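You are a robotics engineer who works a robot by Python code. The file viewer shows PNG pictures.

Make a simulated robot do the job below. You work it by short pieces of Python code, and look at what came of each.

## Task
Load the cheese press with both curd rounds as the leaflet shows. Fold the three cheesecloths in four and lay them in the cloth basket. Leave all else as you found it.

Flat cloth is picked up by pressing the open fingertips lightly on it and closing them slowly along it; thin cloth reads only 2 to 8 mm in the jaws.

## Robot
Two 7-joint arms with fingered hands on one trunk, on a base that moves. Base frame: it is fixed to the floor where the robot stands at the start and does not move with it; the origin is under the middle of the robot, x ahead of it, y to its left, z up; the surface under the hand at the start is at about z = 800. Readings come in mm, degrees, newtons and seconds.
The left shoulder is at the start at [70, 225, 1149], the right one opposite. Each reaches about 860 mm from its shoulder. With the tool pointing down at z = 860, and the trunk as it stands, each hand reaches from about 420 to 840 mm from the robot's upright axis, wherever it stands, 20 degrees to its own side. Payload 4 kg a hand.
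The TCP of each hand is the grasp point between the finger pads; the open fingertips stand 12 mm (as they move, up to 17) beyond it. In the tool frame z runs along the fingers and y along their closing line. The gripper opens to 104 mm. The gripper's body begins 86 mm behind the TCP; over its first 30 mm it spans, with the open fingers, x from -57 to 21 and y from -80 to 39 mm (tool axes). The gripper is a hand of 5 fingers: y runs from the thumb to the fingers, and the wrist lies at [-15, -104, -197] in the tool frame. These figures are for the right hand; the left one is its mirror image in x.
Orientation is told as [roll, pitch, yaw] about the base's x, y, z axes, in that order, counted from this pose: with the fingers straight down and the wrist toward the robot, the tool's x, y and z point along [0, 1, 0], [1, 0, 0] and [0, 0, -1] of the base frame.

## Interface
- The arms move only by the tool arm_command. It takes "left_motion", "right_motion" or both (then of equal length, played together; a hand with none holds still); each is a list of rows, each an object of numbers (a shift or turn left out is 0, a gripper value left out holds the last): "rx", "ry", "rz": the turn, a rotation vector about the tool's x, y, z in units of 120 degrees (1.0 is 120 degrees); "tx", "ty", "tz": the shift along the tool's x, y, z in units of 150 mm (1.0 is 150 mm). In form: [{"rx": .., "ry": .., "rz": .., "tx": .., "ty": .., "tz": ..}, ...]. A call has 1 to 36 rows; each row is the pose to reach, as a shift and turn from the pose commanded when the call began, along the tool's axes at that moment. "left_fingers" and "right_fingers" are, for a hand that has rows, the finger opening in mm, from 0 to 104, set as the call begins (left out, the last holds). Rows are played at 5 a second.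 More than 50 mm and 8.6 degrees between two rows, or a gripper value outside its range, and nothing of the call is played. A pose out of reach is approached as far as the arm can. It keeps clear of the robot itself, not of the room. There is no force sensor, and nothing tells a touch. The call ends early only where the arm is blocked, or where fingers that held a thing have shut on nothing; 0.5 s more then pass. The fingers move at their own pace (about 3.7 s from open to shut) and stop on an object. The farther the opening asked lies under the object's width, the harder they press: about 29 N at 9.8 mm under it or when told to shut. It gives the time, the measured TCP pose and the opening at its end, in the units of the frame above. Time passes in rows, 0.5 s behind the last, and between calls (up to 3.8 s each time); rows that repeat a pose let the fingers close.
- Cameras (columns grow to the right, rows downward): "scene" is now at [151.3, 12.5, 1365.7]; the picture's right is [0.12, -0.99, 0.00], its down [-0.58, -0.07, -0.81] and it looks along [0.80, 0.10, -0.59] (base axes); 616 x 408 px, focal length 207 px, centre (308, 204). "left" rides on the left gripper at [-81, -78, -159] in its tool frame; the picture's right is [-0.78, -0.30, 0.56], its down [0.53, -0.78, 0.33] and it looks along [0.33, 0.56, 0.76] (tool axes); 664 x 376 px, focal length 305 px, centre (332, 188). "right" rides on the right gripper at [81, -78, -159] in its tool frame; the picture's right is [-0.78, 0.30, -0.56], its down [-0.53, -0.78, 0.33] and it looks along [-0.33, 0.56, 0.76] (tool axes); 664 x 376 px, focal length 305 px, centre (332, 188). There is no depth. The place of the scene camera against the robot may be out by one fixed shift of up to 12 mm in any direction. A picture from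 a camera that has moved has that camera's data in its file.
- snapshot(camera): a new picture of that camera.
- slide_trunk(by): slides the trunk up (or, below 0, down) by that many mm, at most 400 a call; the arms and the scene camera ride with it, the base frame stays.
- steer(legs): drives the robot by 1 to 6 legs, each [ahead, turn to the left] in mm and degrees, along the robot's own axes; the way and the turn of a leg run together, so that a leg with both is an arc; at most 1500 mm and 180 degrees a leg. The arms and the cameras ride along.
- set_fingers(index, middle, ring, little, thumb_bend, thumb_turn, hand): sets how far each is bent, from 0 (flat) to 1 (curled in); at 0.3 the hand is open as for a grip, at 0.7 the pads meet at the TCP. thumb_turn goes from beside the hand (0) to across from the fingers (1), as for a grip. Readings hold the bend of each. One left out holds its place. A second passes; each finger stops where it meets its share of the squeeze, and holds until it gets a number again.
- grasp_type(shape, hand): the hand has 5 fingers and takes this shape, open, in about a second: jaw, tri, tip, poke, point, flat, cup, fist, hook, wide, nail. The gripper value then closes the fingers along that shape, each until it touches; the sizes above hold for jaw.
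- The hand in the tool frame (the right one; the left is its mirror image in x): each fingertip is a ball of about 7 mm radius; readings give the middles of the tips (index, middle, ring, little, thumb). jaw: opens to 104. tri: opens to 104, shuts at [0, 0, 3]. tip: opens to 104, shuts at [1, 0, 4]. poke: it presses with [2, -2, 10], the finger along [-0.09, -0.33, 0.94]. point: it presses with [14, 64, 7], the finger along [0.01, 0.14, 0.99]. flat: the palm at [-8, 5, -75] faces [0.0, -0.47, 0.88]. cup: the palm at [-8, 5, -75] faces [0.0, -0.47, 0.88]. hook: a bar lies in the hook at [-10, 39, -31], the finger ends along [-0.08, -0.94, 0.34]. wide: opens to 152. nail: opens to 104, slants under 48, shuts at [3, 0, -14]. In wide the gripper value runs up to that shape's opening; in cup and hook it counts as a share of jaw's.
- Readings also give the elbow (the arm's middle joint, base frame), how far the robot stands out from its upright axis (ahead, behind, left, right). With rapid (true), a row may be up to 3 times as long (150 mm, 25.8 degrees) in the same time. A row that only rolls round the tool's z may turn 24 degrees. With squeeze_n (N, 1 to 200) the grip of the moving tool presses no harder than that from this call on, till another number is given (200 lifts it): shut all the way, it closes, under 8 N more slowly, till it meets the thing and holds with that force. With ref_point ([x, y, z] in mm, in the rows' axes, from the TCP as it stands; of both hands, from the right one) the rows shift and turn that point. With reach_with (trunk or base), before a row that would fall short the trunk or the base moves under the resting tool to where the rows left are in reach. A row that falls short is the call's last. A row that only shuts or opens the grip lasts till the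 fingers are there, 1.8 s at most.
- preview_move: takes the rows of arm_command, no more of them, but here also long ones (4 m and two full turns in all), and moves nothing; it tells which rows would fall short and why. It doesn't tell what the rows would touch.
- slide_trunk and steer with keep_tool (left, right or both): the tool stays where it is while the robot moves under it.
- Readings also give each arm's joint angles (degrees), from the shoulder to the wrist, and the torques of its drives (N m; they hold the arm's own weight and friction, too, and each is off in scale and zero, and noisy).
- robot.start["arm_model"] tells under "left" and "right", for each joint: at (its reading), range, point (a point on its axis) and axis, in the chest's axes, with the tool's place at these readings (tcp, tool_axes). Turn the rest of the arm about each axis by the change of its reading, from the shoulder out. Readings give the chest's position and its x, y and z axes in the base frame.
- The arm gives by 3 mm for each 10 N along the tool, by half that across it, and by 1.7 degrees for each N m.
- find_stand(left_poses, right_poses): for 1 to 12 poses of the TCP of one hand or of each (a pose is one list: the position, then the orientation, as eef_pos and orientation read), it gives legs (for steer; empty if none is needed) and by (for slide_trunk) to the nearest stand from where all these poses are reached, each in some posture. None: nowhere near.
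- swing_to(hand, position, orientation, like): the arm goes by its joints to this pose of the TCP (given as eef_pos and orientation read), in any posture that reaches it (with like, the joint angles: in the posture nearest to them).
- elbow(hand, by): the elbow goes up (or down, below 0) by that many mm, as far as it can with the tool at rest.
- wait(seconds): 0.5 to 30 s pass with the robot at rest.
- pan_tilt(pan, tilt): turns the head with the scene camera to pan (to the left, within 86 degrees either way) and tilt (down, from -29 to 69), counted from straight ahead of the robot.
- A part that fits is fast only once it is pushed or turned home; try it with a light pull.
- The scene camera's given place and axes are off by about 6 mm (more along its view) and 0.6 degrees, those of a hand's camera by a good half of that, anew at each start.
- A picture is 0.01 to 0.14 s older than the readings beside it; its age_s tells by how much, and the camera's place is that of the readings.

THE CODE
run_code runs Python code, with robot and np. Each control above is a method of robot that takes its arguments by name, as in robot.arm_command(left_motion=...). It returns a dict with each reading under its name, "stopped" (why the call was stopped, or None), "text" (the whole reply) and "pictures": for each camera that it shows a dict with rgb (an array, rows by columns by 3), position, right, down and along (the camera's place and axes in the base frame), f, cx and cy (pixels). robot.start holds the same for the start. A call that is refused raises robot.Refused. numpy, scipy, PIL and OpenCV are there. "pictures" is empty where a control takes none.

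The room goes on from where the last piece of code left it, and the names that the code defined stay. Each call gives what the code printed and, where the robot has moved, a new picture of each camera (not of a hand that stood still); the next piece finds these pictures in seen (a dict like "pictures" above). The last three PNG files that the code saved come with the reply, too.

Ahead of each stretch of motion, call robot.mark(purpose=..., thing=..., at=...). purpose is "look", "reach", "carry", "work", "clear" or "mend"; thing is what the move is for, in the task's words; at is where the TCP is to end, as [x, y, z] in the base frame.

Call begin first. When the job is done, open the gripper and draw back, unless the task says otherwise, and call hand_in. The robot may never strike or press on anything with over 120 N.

Request:
begin()

```text
The code runs in /workdir/runs/start0.
time: 0.0
left_eef_pos: [520.9, 201.3, 930.0]
left_orientation: [0.0, 0.1, 0.0]
left_finger_gap: 103.7
left_shape: jaw
left_bend: [0.3, 0.3, 0.3, 0.3, 0.3, 0.97]
left_fingertips: [[-6.2, 58.5, 3.2], [11.7, 59.2, 4.8], [27.4, 59.7, -0.1], [43.1, 57.7, -18.4], [-1.4, -58.5, 2.5]]
left_joint angles: [37.6, 34.2, -27.5, 121.7, 31.1, -102.9, 39.5]
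left_joint torques: [13.35, 3.27, 3.47, 2.28, -0.53, 0.6, -0.04]
left_elbow: [254.0, 403.0, 940.0]
right_eef_pos: [457.0, -224.2, 1039.2]
right_orientation: [0.0, 0.0, 0.0]
right_finger_gap: 103.7
right_shape: jaw
right_bend: [0.3, 0.3, 0.3, 0.3, 0.3, 0.97]
right_fingertips: [[6.1, 58.0, 2.7], [-10.7, 59.4, 3.7], [-28.4, 59.2, 0.6], [-42.8, 57.4, -18.7], [0.3, -60.0, 1.7]]
right_joint angles: [73.9, 59.9, -51.9, 132.3, -114.7, 98.1, -118.0]
right_joint torques: [10.96, 1.52, 7.19, 1.05, -0.44, -0.37, 0.17]
right_elbow: [245.0, -503.0, 1111.0]
trunk travel left (down, up): [-644.0, 296.0]
robot x, y, heading: [-0.6, 3.3, -0.2]
stands out: [600.0, 270.0, 480.0, 580.0]
chest position: [0.2, -0.1, 1149.2]
chest axes: [[1.0, 0.0, -0.0001], [0.0, 1.0, 0.0], [0.0001, 0.0, 1.0]]
head pan, tilt: [7.1, 36.1]
at 0 s; pictures: scene, right, left
```

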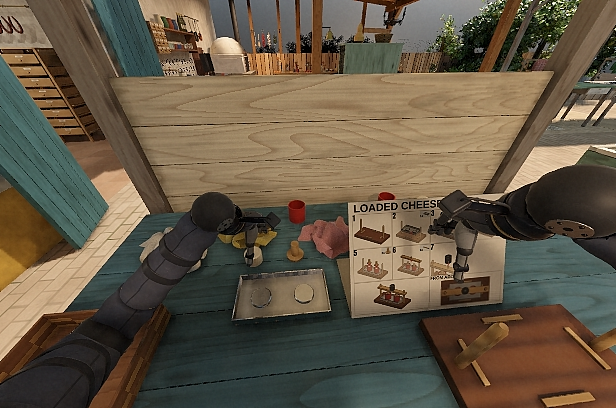

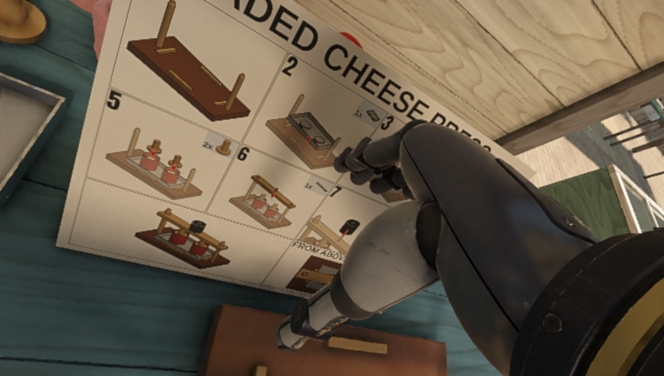

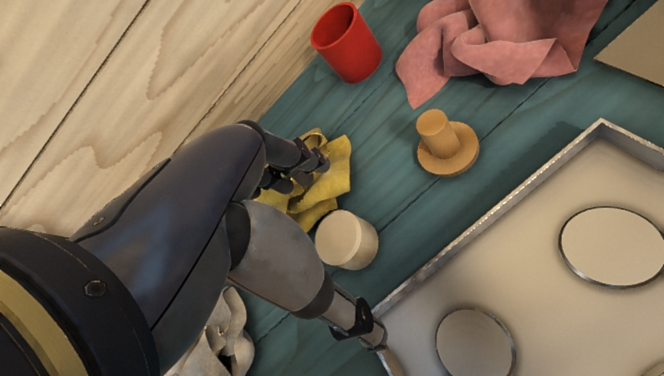

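```python
from PIL import Image
import os, json
print(os.getcwd())
print(robot.start.keys())
P=robot.start['pictures']
for k,v in P.items():
    print(k,{a:b for a,b in v.items() if a!='rgb'})
def save(p,name,box=None,s=2):
    im=Image.fromarray(np.asarray(p['rgb']).astype('uint8'))
    if box: im=im.crop(box)
    im=im.resize((int(im.width*s),int(im.height*s)),Image.LANCZOS)
    im.save(name)
save(P['scene'],'a.png',s=2.5)
save(P['scene'],'b.png',box=(330,185,520,330),s=7)
save(P['right'],'c.png',box=(40,0,460,320),s=3.3)
print(robot.start['arm_model'])
```

```text
/workdir/runs/start0
dict_keys(['stopped', 'text', 'time', 'left_eef_pos', 'left_orientation', 'left_finger_gap', 'left_shape', 'left_bend', 'left_fingertips', 'left_joint angles', 'left_joint torques', 'left_elbow', 'right_eef_pos', 'right_orientation', 'right_finger_gap', 'right_shape', 'right_bend', 'right_fingertips', 'right_joint angles', 'right_joint torques', 'right_elbow', 'trunk travel left (down, up)', 'robot x, y, heading', 'stands out', 'chest position', 'chest axes', 'head pan, tilt', 'pictures', 'arm_model'])
scene {'position': array([ 151.3,   12.5, 1365.7]), 'right': array([ 0.1235, -0.9923,  0.    ]), 'down': array([-0.585 , -0.0728, -0.8077]), 'along': array([ 0.8016,  0.0998, -0.5895]), 'f': 206.6, 'cx': 308.0, 'cy': 204.0, 'age_s': 0.021}
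right {'position': array([ 378.5, -142.9, 1198.9]), 'right': array([ 0.2963, -0.7758,  0.5571]), 'down': array([-0.7761, -0.5355, -0.3329]), 'along': array([ 0.5566, -0.3337, -0.7608]), 'f': 304.9, 'cx': 332.0, 'cy': 188.0, 'age_s': 0.018}
left {'position': array([ 442.8,  119.9, 1089.4]), 'right': array([-0.2952, -0.7768, -0.5562]), 'down': array([-0.778 ,  0.5334, -0.332 ]), 'along': array([ 0.5546,  0.3348, -0.7618]), 'f': 304.9, 'cx': 332.0, 'cy': 188.0, 'age_s': 0.024}
{'left': {'at': [37.62, 34.18, -27.45, 121.65, 31.11, -102.87, 39.47], 'range': [[-66.0, 170.0], [-23.0, 147.0], [-147.0, 147.0], [2.0, 144.0], [-164.0, 164.0], [-115.0, 115.0], [-172.0, 172.0]], 'point': [[69.8, 155.0, 0.1], [69.8, 225.0, 0.1], [119.8, 280.7, -64.8], [253.7, 402.8, -209.4], [317.8, 346.9, -154.5], [416.4, 216.3, -21.6], [449.4, 216.4, -65.6]], 'axis': [[0.0, -1.0, 0.0], [0.792, 0.0, 0.6105], [-0.505, -0.5618, 0.6552], [-0.0608, -0.7341, -0.6763], [-0.4679, 0.6195, -0.6304], [-0.5076, -0.7722, -0.3821], [-0.601, -0.0003, 0.7992]], 'slides': [False, False, False, False, False, False, False], 'tcp': [520.6, 201.4, -219.0], 'tool_axes': [[-0.0006, 1.0, 0.0], [1.0, 0.0006, -0.001], [-0.001, 0.0, -1.0]]}, 'right': {'at': [73.89, 59.92, -51.88, 132.32, -114.7, 98.12, -117.98], 'range': [[-66.0, 170.0], [-23.0, 147.0], [-147.0, 147.0], [2.0, 144.0], [-164.0, 164.0], [-115.0, 115.0], [-172.0, 172.0]], 'point': [[69.8, -155.0, 0.1], [69.8, -225.0, 0.1], [117.5, -310.6, -13.7], [245.3, -502.6, -37.7], [291.8, -423.4, 4.6], [352.1, -239.1, 87.4], [385.2, -239.1, 43.5]], 'axis': [[0.0, -1.0, 0.0], [-0.2773, 0.0, -0.9608], [0.4816, -0.8653, -0.139], [-0.2951, -0.3094, 0.904], [0.2858, 0.8742, 0.3926], [-0.705, 0.4693, -0.5317], [0.6022, 0.0, -0.7984]], 'slides': [False, False, False, False, False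, False, False], 'tcp': [456.6, -224.1, -109.8], 'tool_axes': [[0.0001, 1.0, 0.0001], [1.0, -0.0001, 0.0004], [0.0004, 0.0001, -1.0]]}}
at 0 s; pictures: a.png, b.png, c.png
```

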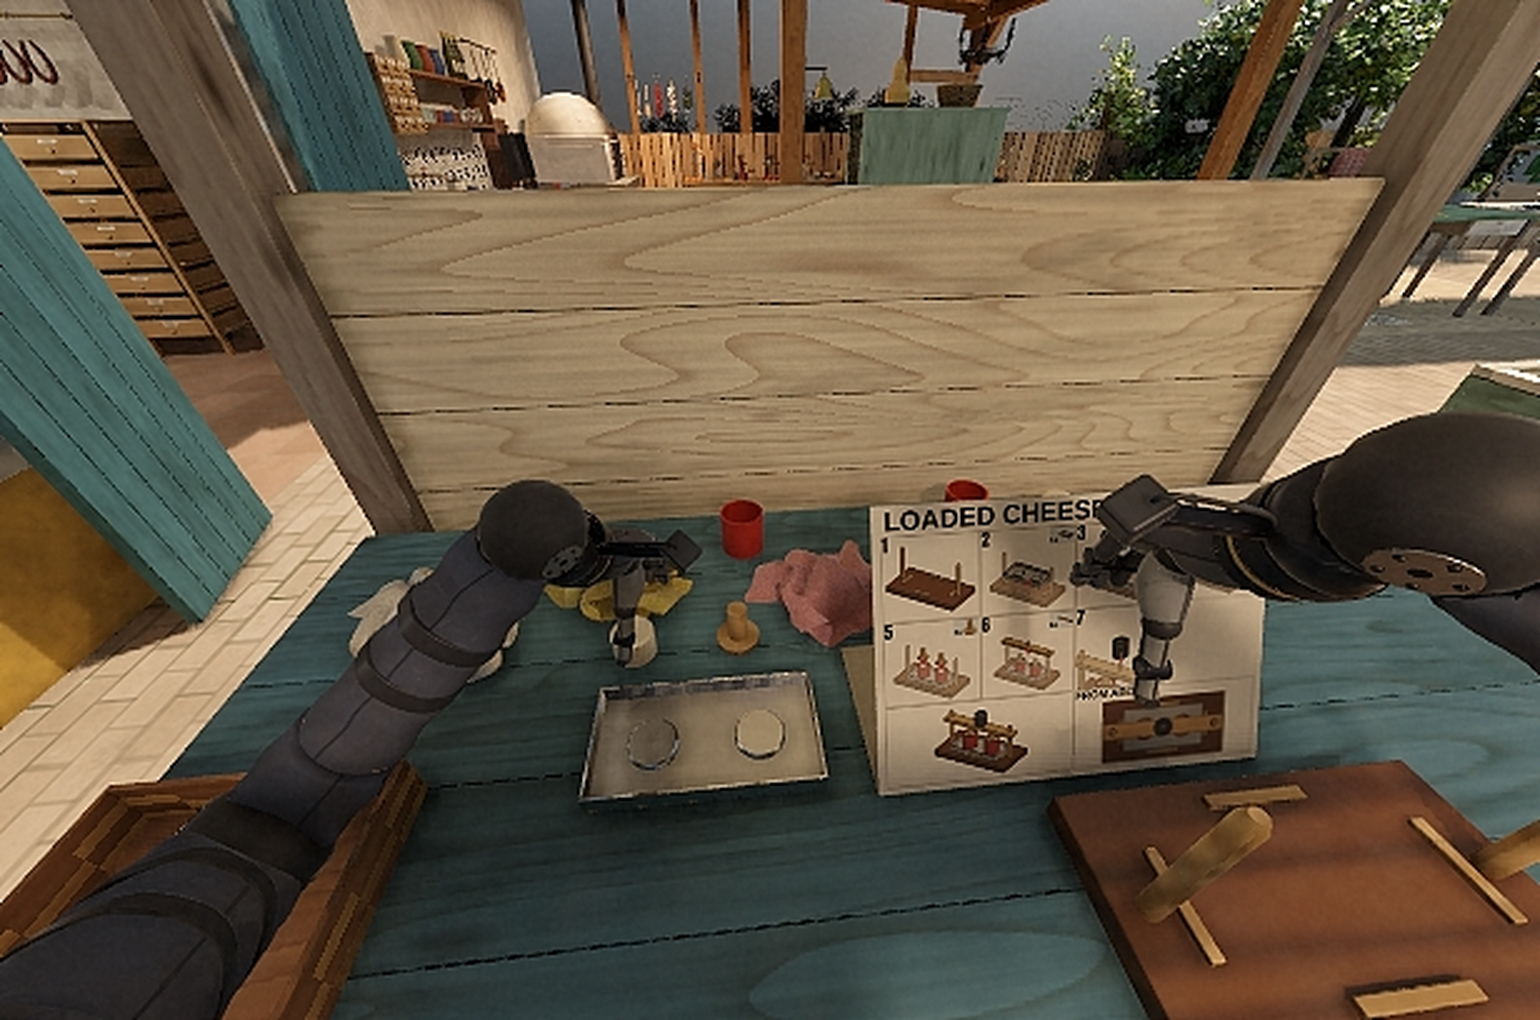

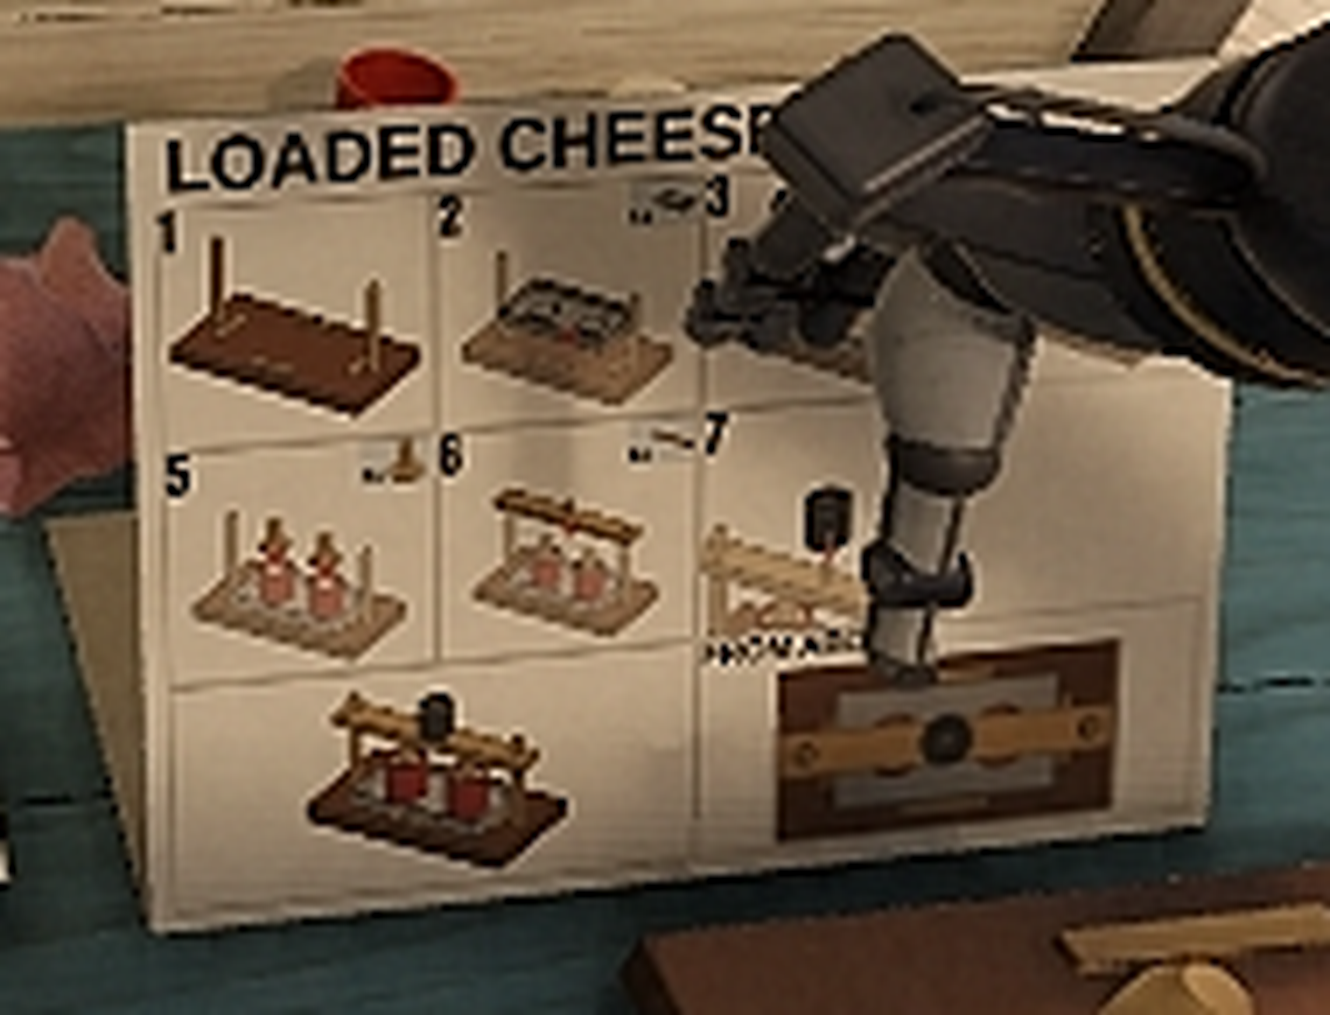

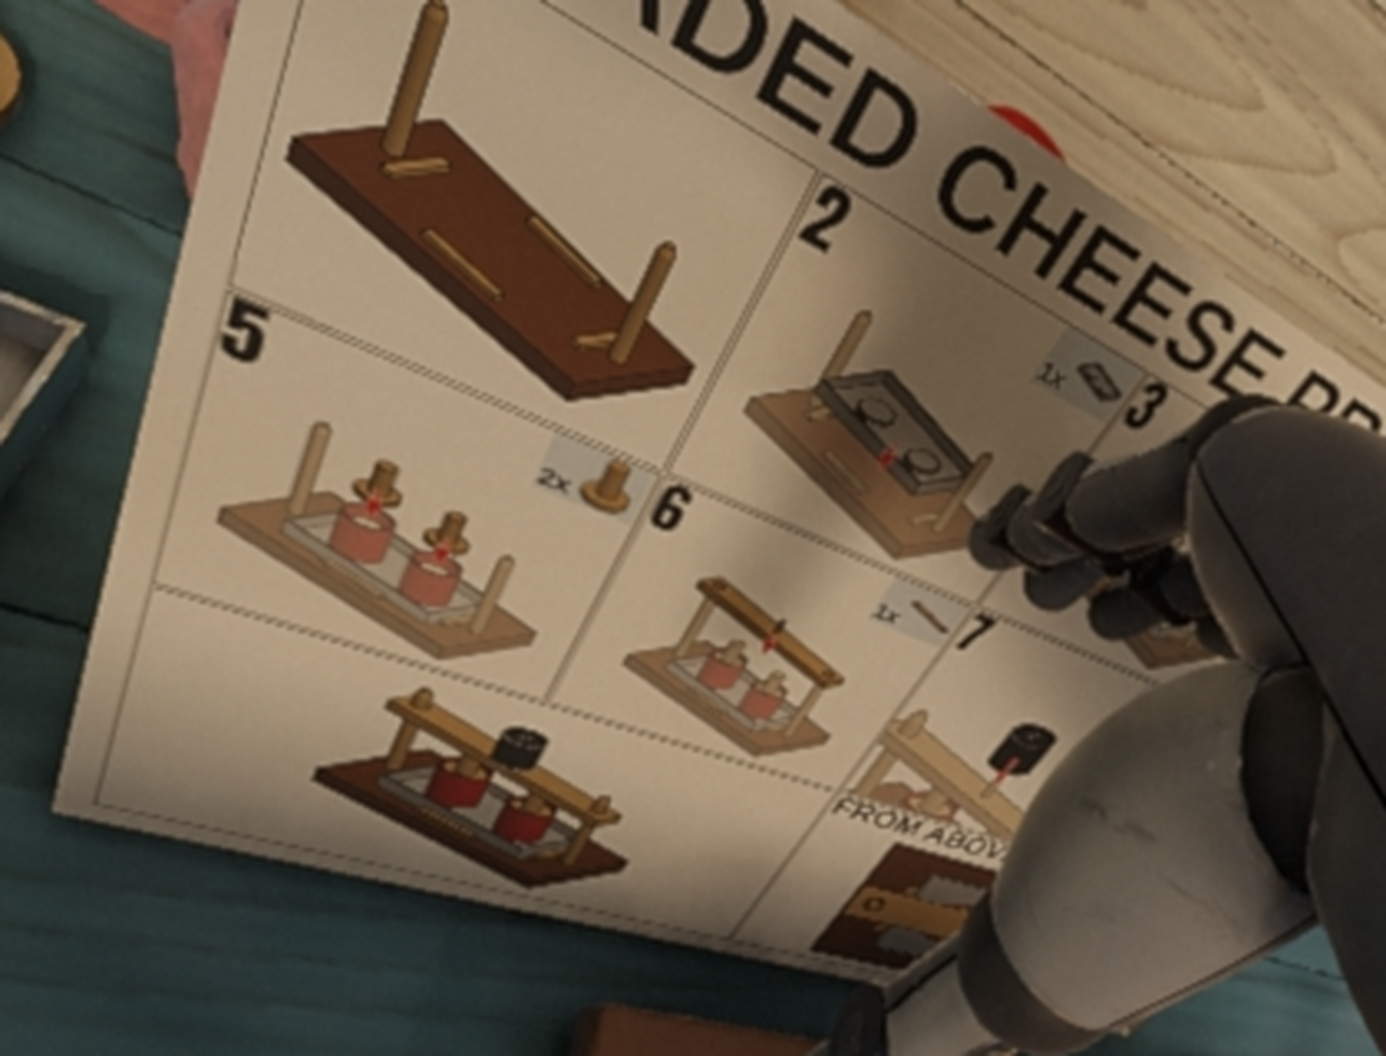

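```python
robot.mark(purpose="look", thing="cheese press parts", at=[457,-224,1039])
r=robot.pan_tilt(pan=-38, tilt=50)
print(r['text'])
S1=r['pictures']['scene'] if 'scene' in r['pictures'] else robot.snapshot(camera='scene')['pictures']['scene']
save(S1,'a.png',s=2.5)
print({a:b for a,b in S1.items() if a!='rgb'})
```

```text
time: 1.5
left_eef_pos: [520.9, 201.3, 930.0]
left_orientation: [0.0, 0.1, 0.0]
left_finger_gap: 103.7
left_shape: jaw
left_bend: [0.3, 0.3, 0.3, 0.3, 0.3, 0.97]
left_fingertips: [[-6.2, 58.5, 3.2], [11.7, 59.2, 4.8], [27.4, 59.7, -0.1], [43.1, 57.7, -18.4], [-1.4, -58.5, 2.5]]
left_joint angles: [37.6, 34.2, -27.5, 121.7, 31.1, -102.9, 39.5]
left_joint torques: [13.68, 2.79, 3.48, 2.08, -0.5, 0.66, -0.04]
left_elbow: [254.0, 403.0, 940.0]
right_eef_pos: [456.9, -224.2, 1039.1]
right_orientation: [0.0, 0.0, 0.0]
right_finger_gap: 103.7
right_shape: jaw
right_bend: [0.3, 0.3, 0.3, 0.3, 0.3, 0.97]
right_fingertips: [[6.1, 58.0, 2.7], [-10.7, 59.4, 3.7], [-28.4, 59.2, 0.6], [-42.8, 57.4, -18.7], [0.3, -60.0, 1.7]]
right_joint angles: [73.9, 59.9, -51.9, 132.3, -114.7, 98.1, -118.0]
right_joint torques: [10.52, 1.92, 7.26, 0.37, -0.45, -0.38, 0.15]
right_elbow: [245.0, -503.0, 1111.0]
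trunk travel left (down, up): [-644.0, 296.0]
robot x, y, heading: [-0.6, 3.3, -0.2]
stands out: [600.0, 270.0, 480.0, 580.0]
chest position: [0.2, -0.1, 1149.2]
chest axes: [[1.0, 0.0, -0.0001], [0.0, 1.0, 0.0], [0.0001, 0.0, 1.0]]
head pan, tilt: [-37.9, 50.0]
{'position': array([ 120. ,  -54.4, 1342.5]), 'right': array([-6.142e-01, -7.891e-01,  1.000e-04]), 'down': array([-0.6048,  0.4707, -0.6424]), 'along': array([ 0.5069, -0.3946, -0.7664]), 'f': 206.6, 'cx': 308.0, 'cy': 204.0, 'age_s': 0.041}
at 2 s; pictures: scene, a.png
```

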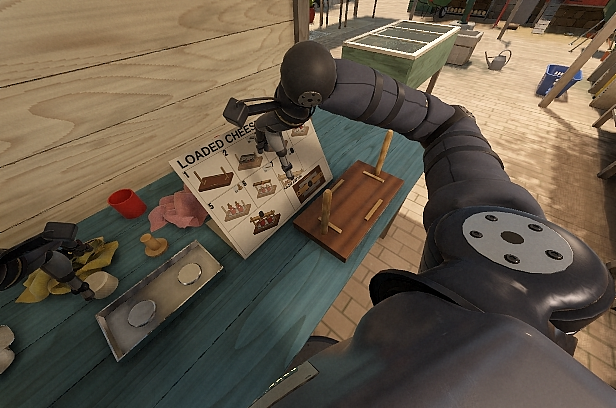

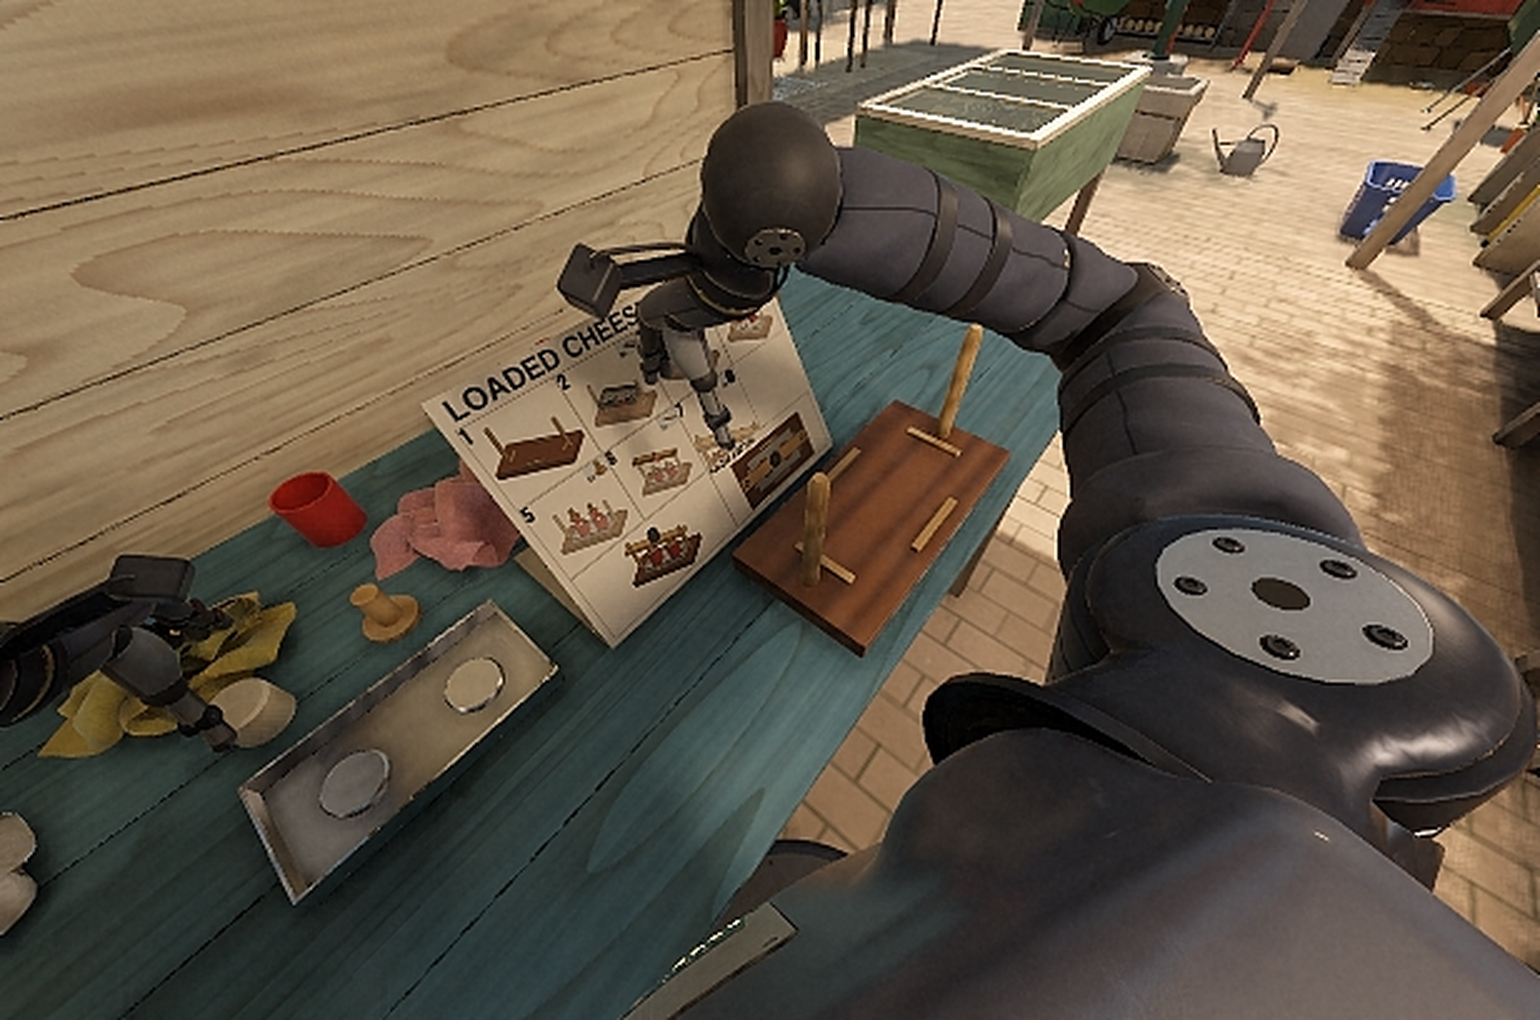

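```python
robot.mark(purpose="look", thing="cloth basket and cheesecloths", at=[521,201,930])
r=robot.pan_tilt(pan=35, tilt=52)
S2=r['pictures']['scene']
save(S2,'a.png',s=2.5)
print({a:b for a,b in S2.items() if a!='rgb'})
S0=P['scene']; R0=P['right']; L0=P['left']
def ray(p,u,v):
    d=np.array(p['along'])+np.array(p['right'])*(u-p['cx'])/p['f']+np.array(p['down'])*(v-p['cy'])/p['f']
    return np.array(p['position'],float),d/np.linalg.norm(d)
def onz(p,u,v,z=800):
    o,d=ray(p,u,v); return o+d*(z-o[2])/d[2]
def proj(p,X):
    q=np.array(X,float)-np.array(p['position']); zz=q@np.array(p['along'])
    return np.array([p['cx']+p['f']*(q@np.array(p['right']))/zz, p['cy']+p['f']*(q@np.array(p['down']))/zz])
def tri(*obs):
    A=np.zeros((3,3));b=np.zeros(3)
    for p,u,v in obs:
        o,d=ray(p,u,v);M=np.eye(3)-np.outer(d,d);A+=M;b+=M@o
    X=np.linalg.solve(A,b)
    return X,[np.round(proj(p,X)-[u,v],1) for p,u,v in obs]
np.set_printoptions(precision=1,suppress=True)
```

```text
Traceback (most recent call last):
  File "code3", line 4, in <module>
    S2=r['pictures']['scene']
       ~~~~~~~~~~~~~^^^^^^^^^
KeyError: 'scene'
at 3 s; pictures: scene
```

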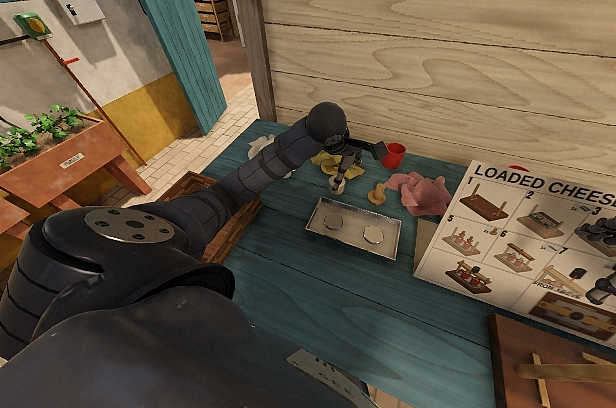

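```python
S2=seen['scene']
save(S2,'a.png',s=2.5)
print({a:b for a,b in S2.items() if a!='rgb'})
S0=P['scene']; R0=P['right']; L0=P['left']
def ray(p,u,v):
    d=np.array(p['along'])+np.array(p['right'])*(u-p['cx'])/p['f']+np.array(p['down'])*(v-p['cy'])/p['f']
    return np.array(p['position'],float),d/np.linalg.norm(d)
def onz(p,u,v,z=800):
    o,d=ray(p,u,v); return o+d*(z-o[2])/d[2]
def proj(p,X):
    q=np.array(X,float)-np.array(p['position']); zz=q@np.array(p['along'])
    return np.array([p['cx']+p['f']*(q@np.array(p['right']))/zz, p['cy']+p['f']*(q@np.array(p['down']))/zz])
def tri(*obs):
    A=np.zeros((3,3));b=np.zeros(3)
    for p,u,v in obs:
        o,d=ray(p,u,v);M=np.eye(3)-np.outer(d,d);A+=M;b+=M@o
    X=np.linalg.solve(A,b)
    return X,[np.round(proj(p,X)-[u,v],1) for p,u,v in obs]
np.set_printoptions(precision=1,suppress=True)
import cv2
from PIL import ImageDraw
def ortho(p,name,xr=(150,900),yr=(-900,800),z=800,s=0.9,grid=100):
    W=int((yr[1]-yr[0])*s);H=int((xr[1]-xr[0])*s)
    yy=yr[1]-np.arange(W)/s; xx=xr[1]-np.arange(H)/s
    Y,X=np.meshgrid(yy,xx)
    Q=np.stack([X,Y,np.full_like(X,z)],-1)-np.array(p['position'])
    zz=Q@np.array(p['along'])
    U=p['cx']+p['f']*(Q@np.array(p['right']))/zz; V=p['cy']+p['f']*(Q@np.array(p['down']))/zz
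    U[zz<=0]=-10
    im=cv2.remap(np.asarray(p['rgb']).astype('uint8'),(U-0.5).astype('float32'),(V-0.5).astype('float32'),cv2.INTER_CUBIC)
    im=Image.fromarray(im);d=ImageDraw.Draw(im,'RGBA')
    if grid:
        for x in range(int(np.ceil(xr[0]/grid))*grid,int(xr[1])+1,grid):
            d.line([(0,(xr[1]-x)*s),(W,(xr[1]-x)*s)],fill=(255,255,255,60)); d.text((2,(xr[1]-x)*s),str(x),fill=(255,255,0,255))
        for y in range(int(np.ceil(yr[0]/grid))*grid,int(yr[1])+1,grid):
            d.line([((yr[1]-y)*s,0),((yr[1]-y)*s,H)],fill=(255,255,255,60)); d.text(((yr[1]-y)*s+2,2),str(y),fill=(255,255,0,255))
    if name: im.save(name)
    return im
ortho(S0,'b.png',xr=(100,1000))
ortho(S1,'c.png',xr=(100,1000),yr=(-1100,600))
```

```text
{'position': array([ 120.7,   49.2, 1339.4]), 'right': array([ 5.729e-01, -8.196e-01, -1.000e-04]), 'down': array([-0.6466, -0.4518, -0.6146]), 'along': array([ 0.5037,  0.3522, -0.7888]), 'f': 206.6, 'cx': 308.0, 'cy': 204.0, 'age_s': 0.026}
at 3 s; pictures: a.png, b.png, c.png
```

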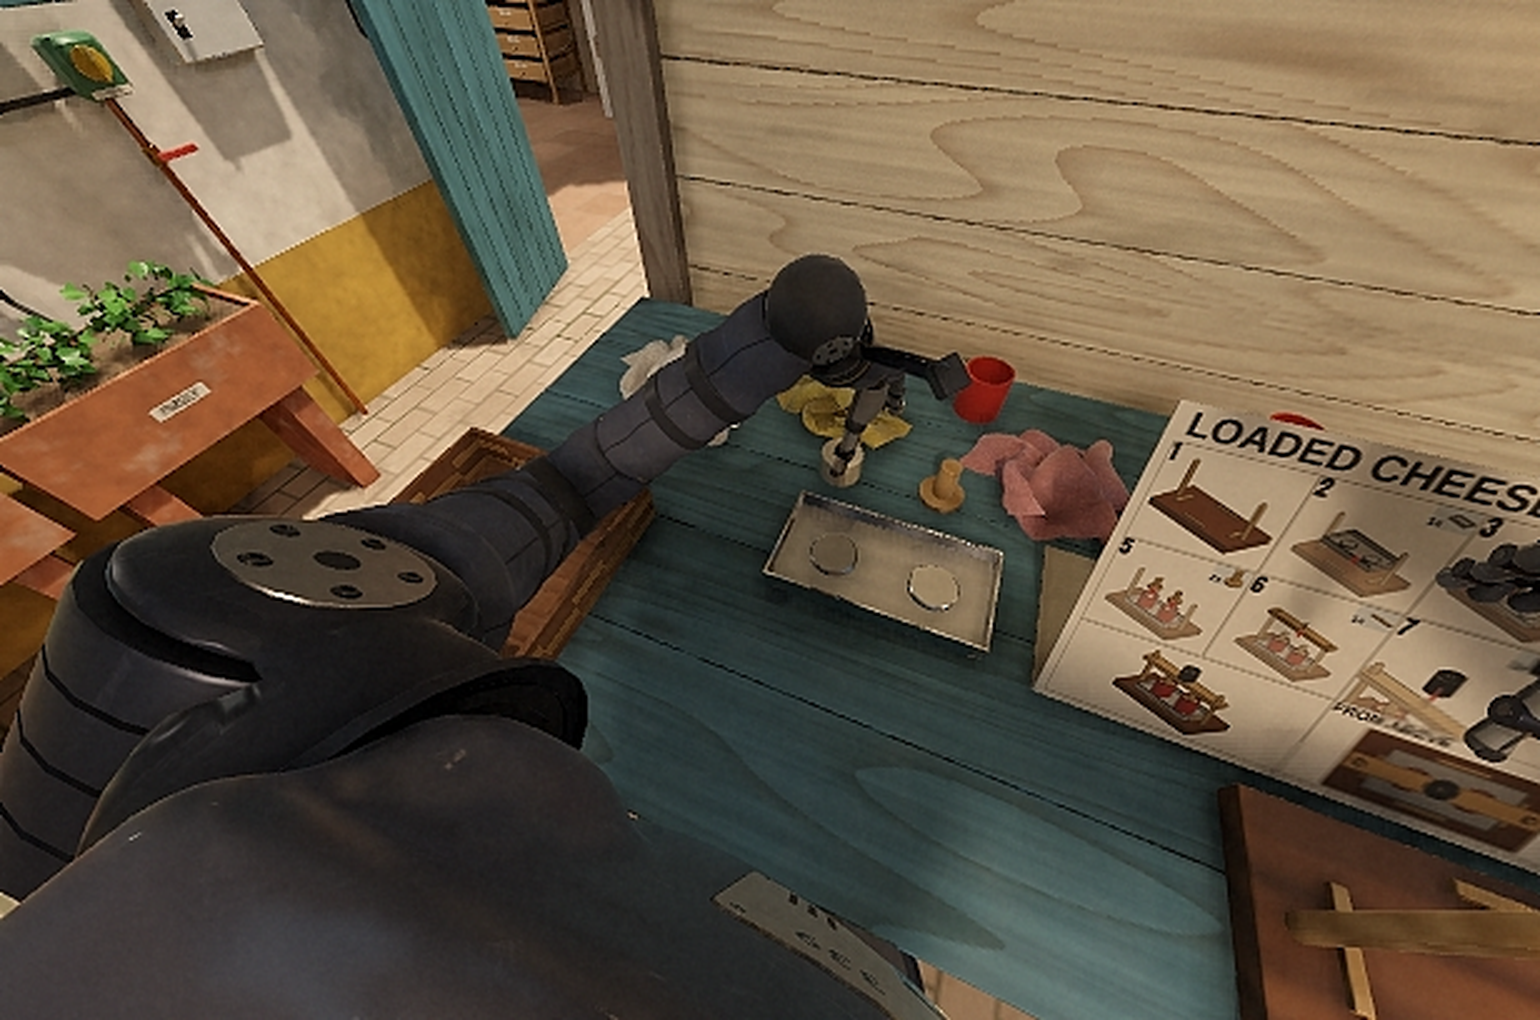

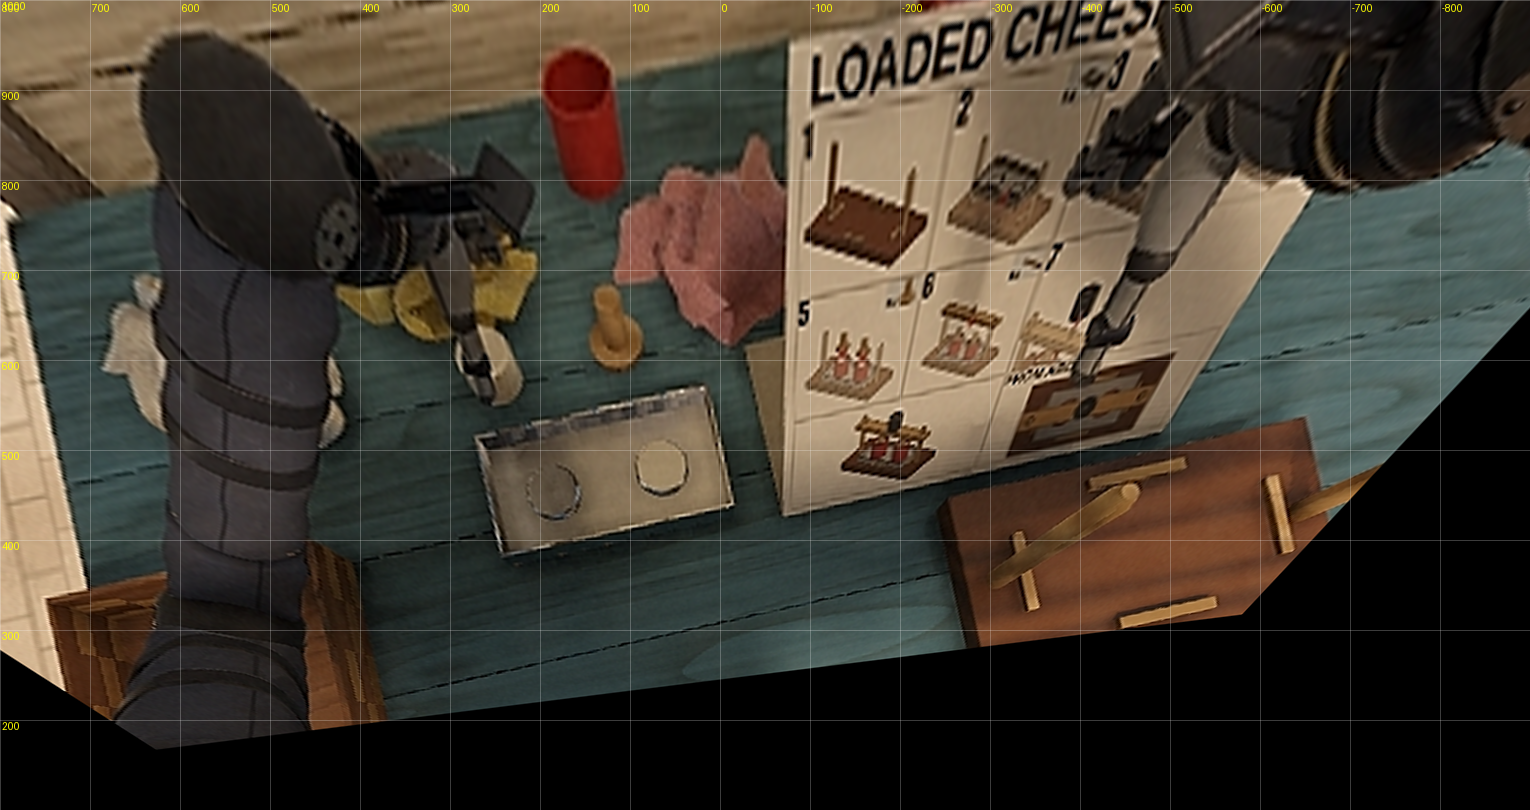

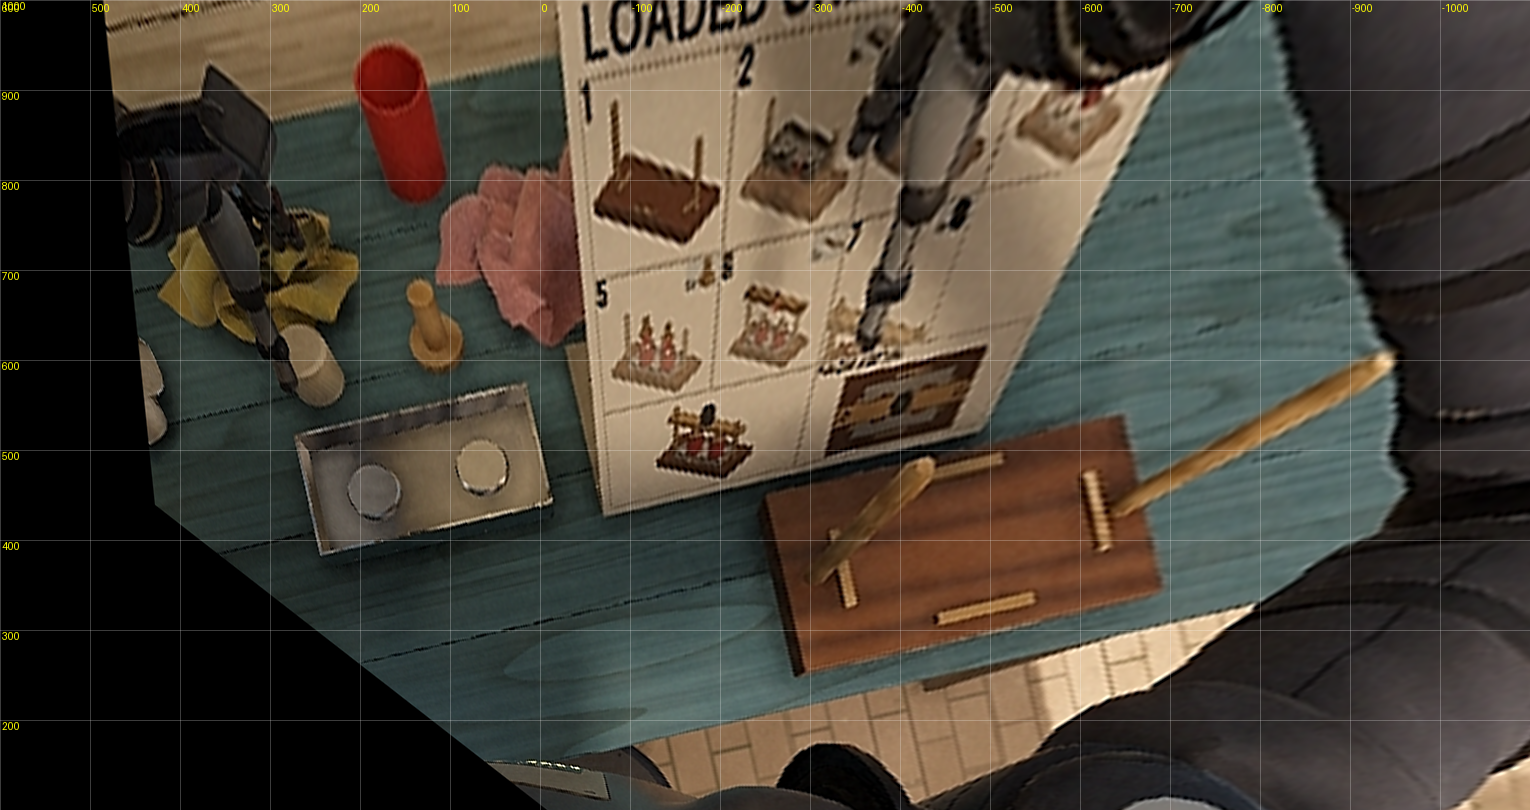

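```python
robot.mark(purpose="look", thing="press parts behind the leaflet", at=[457,-224,1320])
r=robot.slide_trunk(by=280)
r=robot.pan_tilt(pan=-5, tilt=52)
print(r['text'])
def snap(c):
    return robot.snapshot(camera=c)['pictures'][c]
S3=snap('scene'); R3=snap('right'); L3=snap('left')
save(S3,'a.png',s=2.5); save(R3,'b.png',s=2.2); save(L3,'c.png',s=2.2)
```

```text
time: 8.8
left_eef_pos: [521.2, 201.5, 1209.9]
left_orientation: [0.0, 0.1, 0.0]
left_finger_gap: 103.7
left_shape: jaw
left_bend: [0.3, 0.3, 0.3, 0.3, 0.3, 0.97]
left_fingertips: [[-6.2, 58.5, 3.2], [11.7, 59.2, 4.8], [27.4, 59.7, -0.1], [43.1, 57.7, -18.4], [-1.4, -58.5, 2.5]]
left_joint angles: [37.7, 34.2, -27.4, 121.6, 31.2, -102.9, 39.4]
left_joint torques: [13.8, 3.37, 3.51, 2.22, -0.53, 0.59, -0.02]
left_elbow: [254.0, 403.0, 1219.0]
right_eef_pos: [457.1, -223.7, 1319.0]
right_orientation: [0.0, 0.0, 0.0]
right_finger_gap: 103.7
right_shape: jaw
right_bend: [0.3, 0.3, 0.3, 0.3, 0.3, 0.97]
right_fingertips: [[6.1, 58.0, 2.7], [-10.7, 59.4, 3.7], [-28.4, 59.2, 0.6], [-42.8, 57.4, -18.7], [0.3, -60.0, 1.7]]
right_joint angles: [74.2, 59.9, -52.1, 132.3, -114.6, 98.1, -117.9]
right_joint torques: [10.48, 1.62, 7.18, 0.86, -0.49, -0.38, 0.09]
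right_elbow: [246.0, -503.0, 1391.9]
trunk travel left (down, up): [-924.0, 16.0]
robot x, y, heading: [-0.6, 3.3, -0.2]
stands out: [600.0, 270.0, 480.0, 580.0]
chest position: [0.2, -0.0, 1428.6]
chest axes: [[1.0, 0.0, -0.0001], [0.0, 1.0, 0.0], [0.0001, 0.0, 1.0]]
head pan, tilt: [-4.9, 52.1]
at 9 s; pictures: scene, right, left, a.png, b.png, c.png
```

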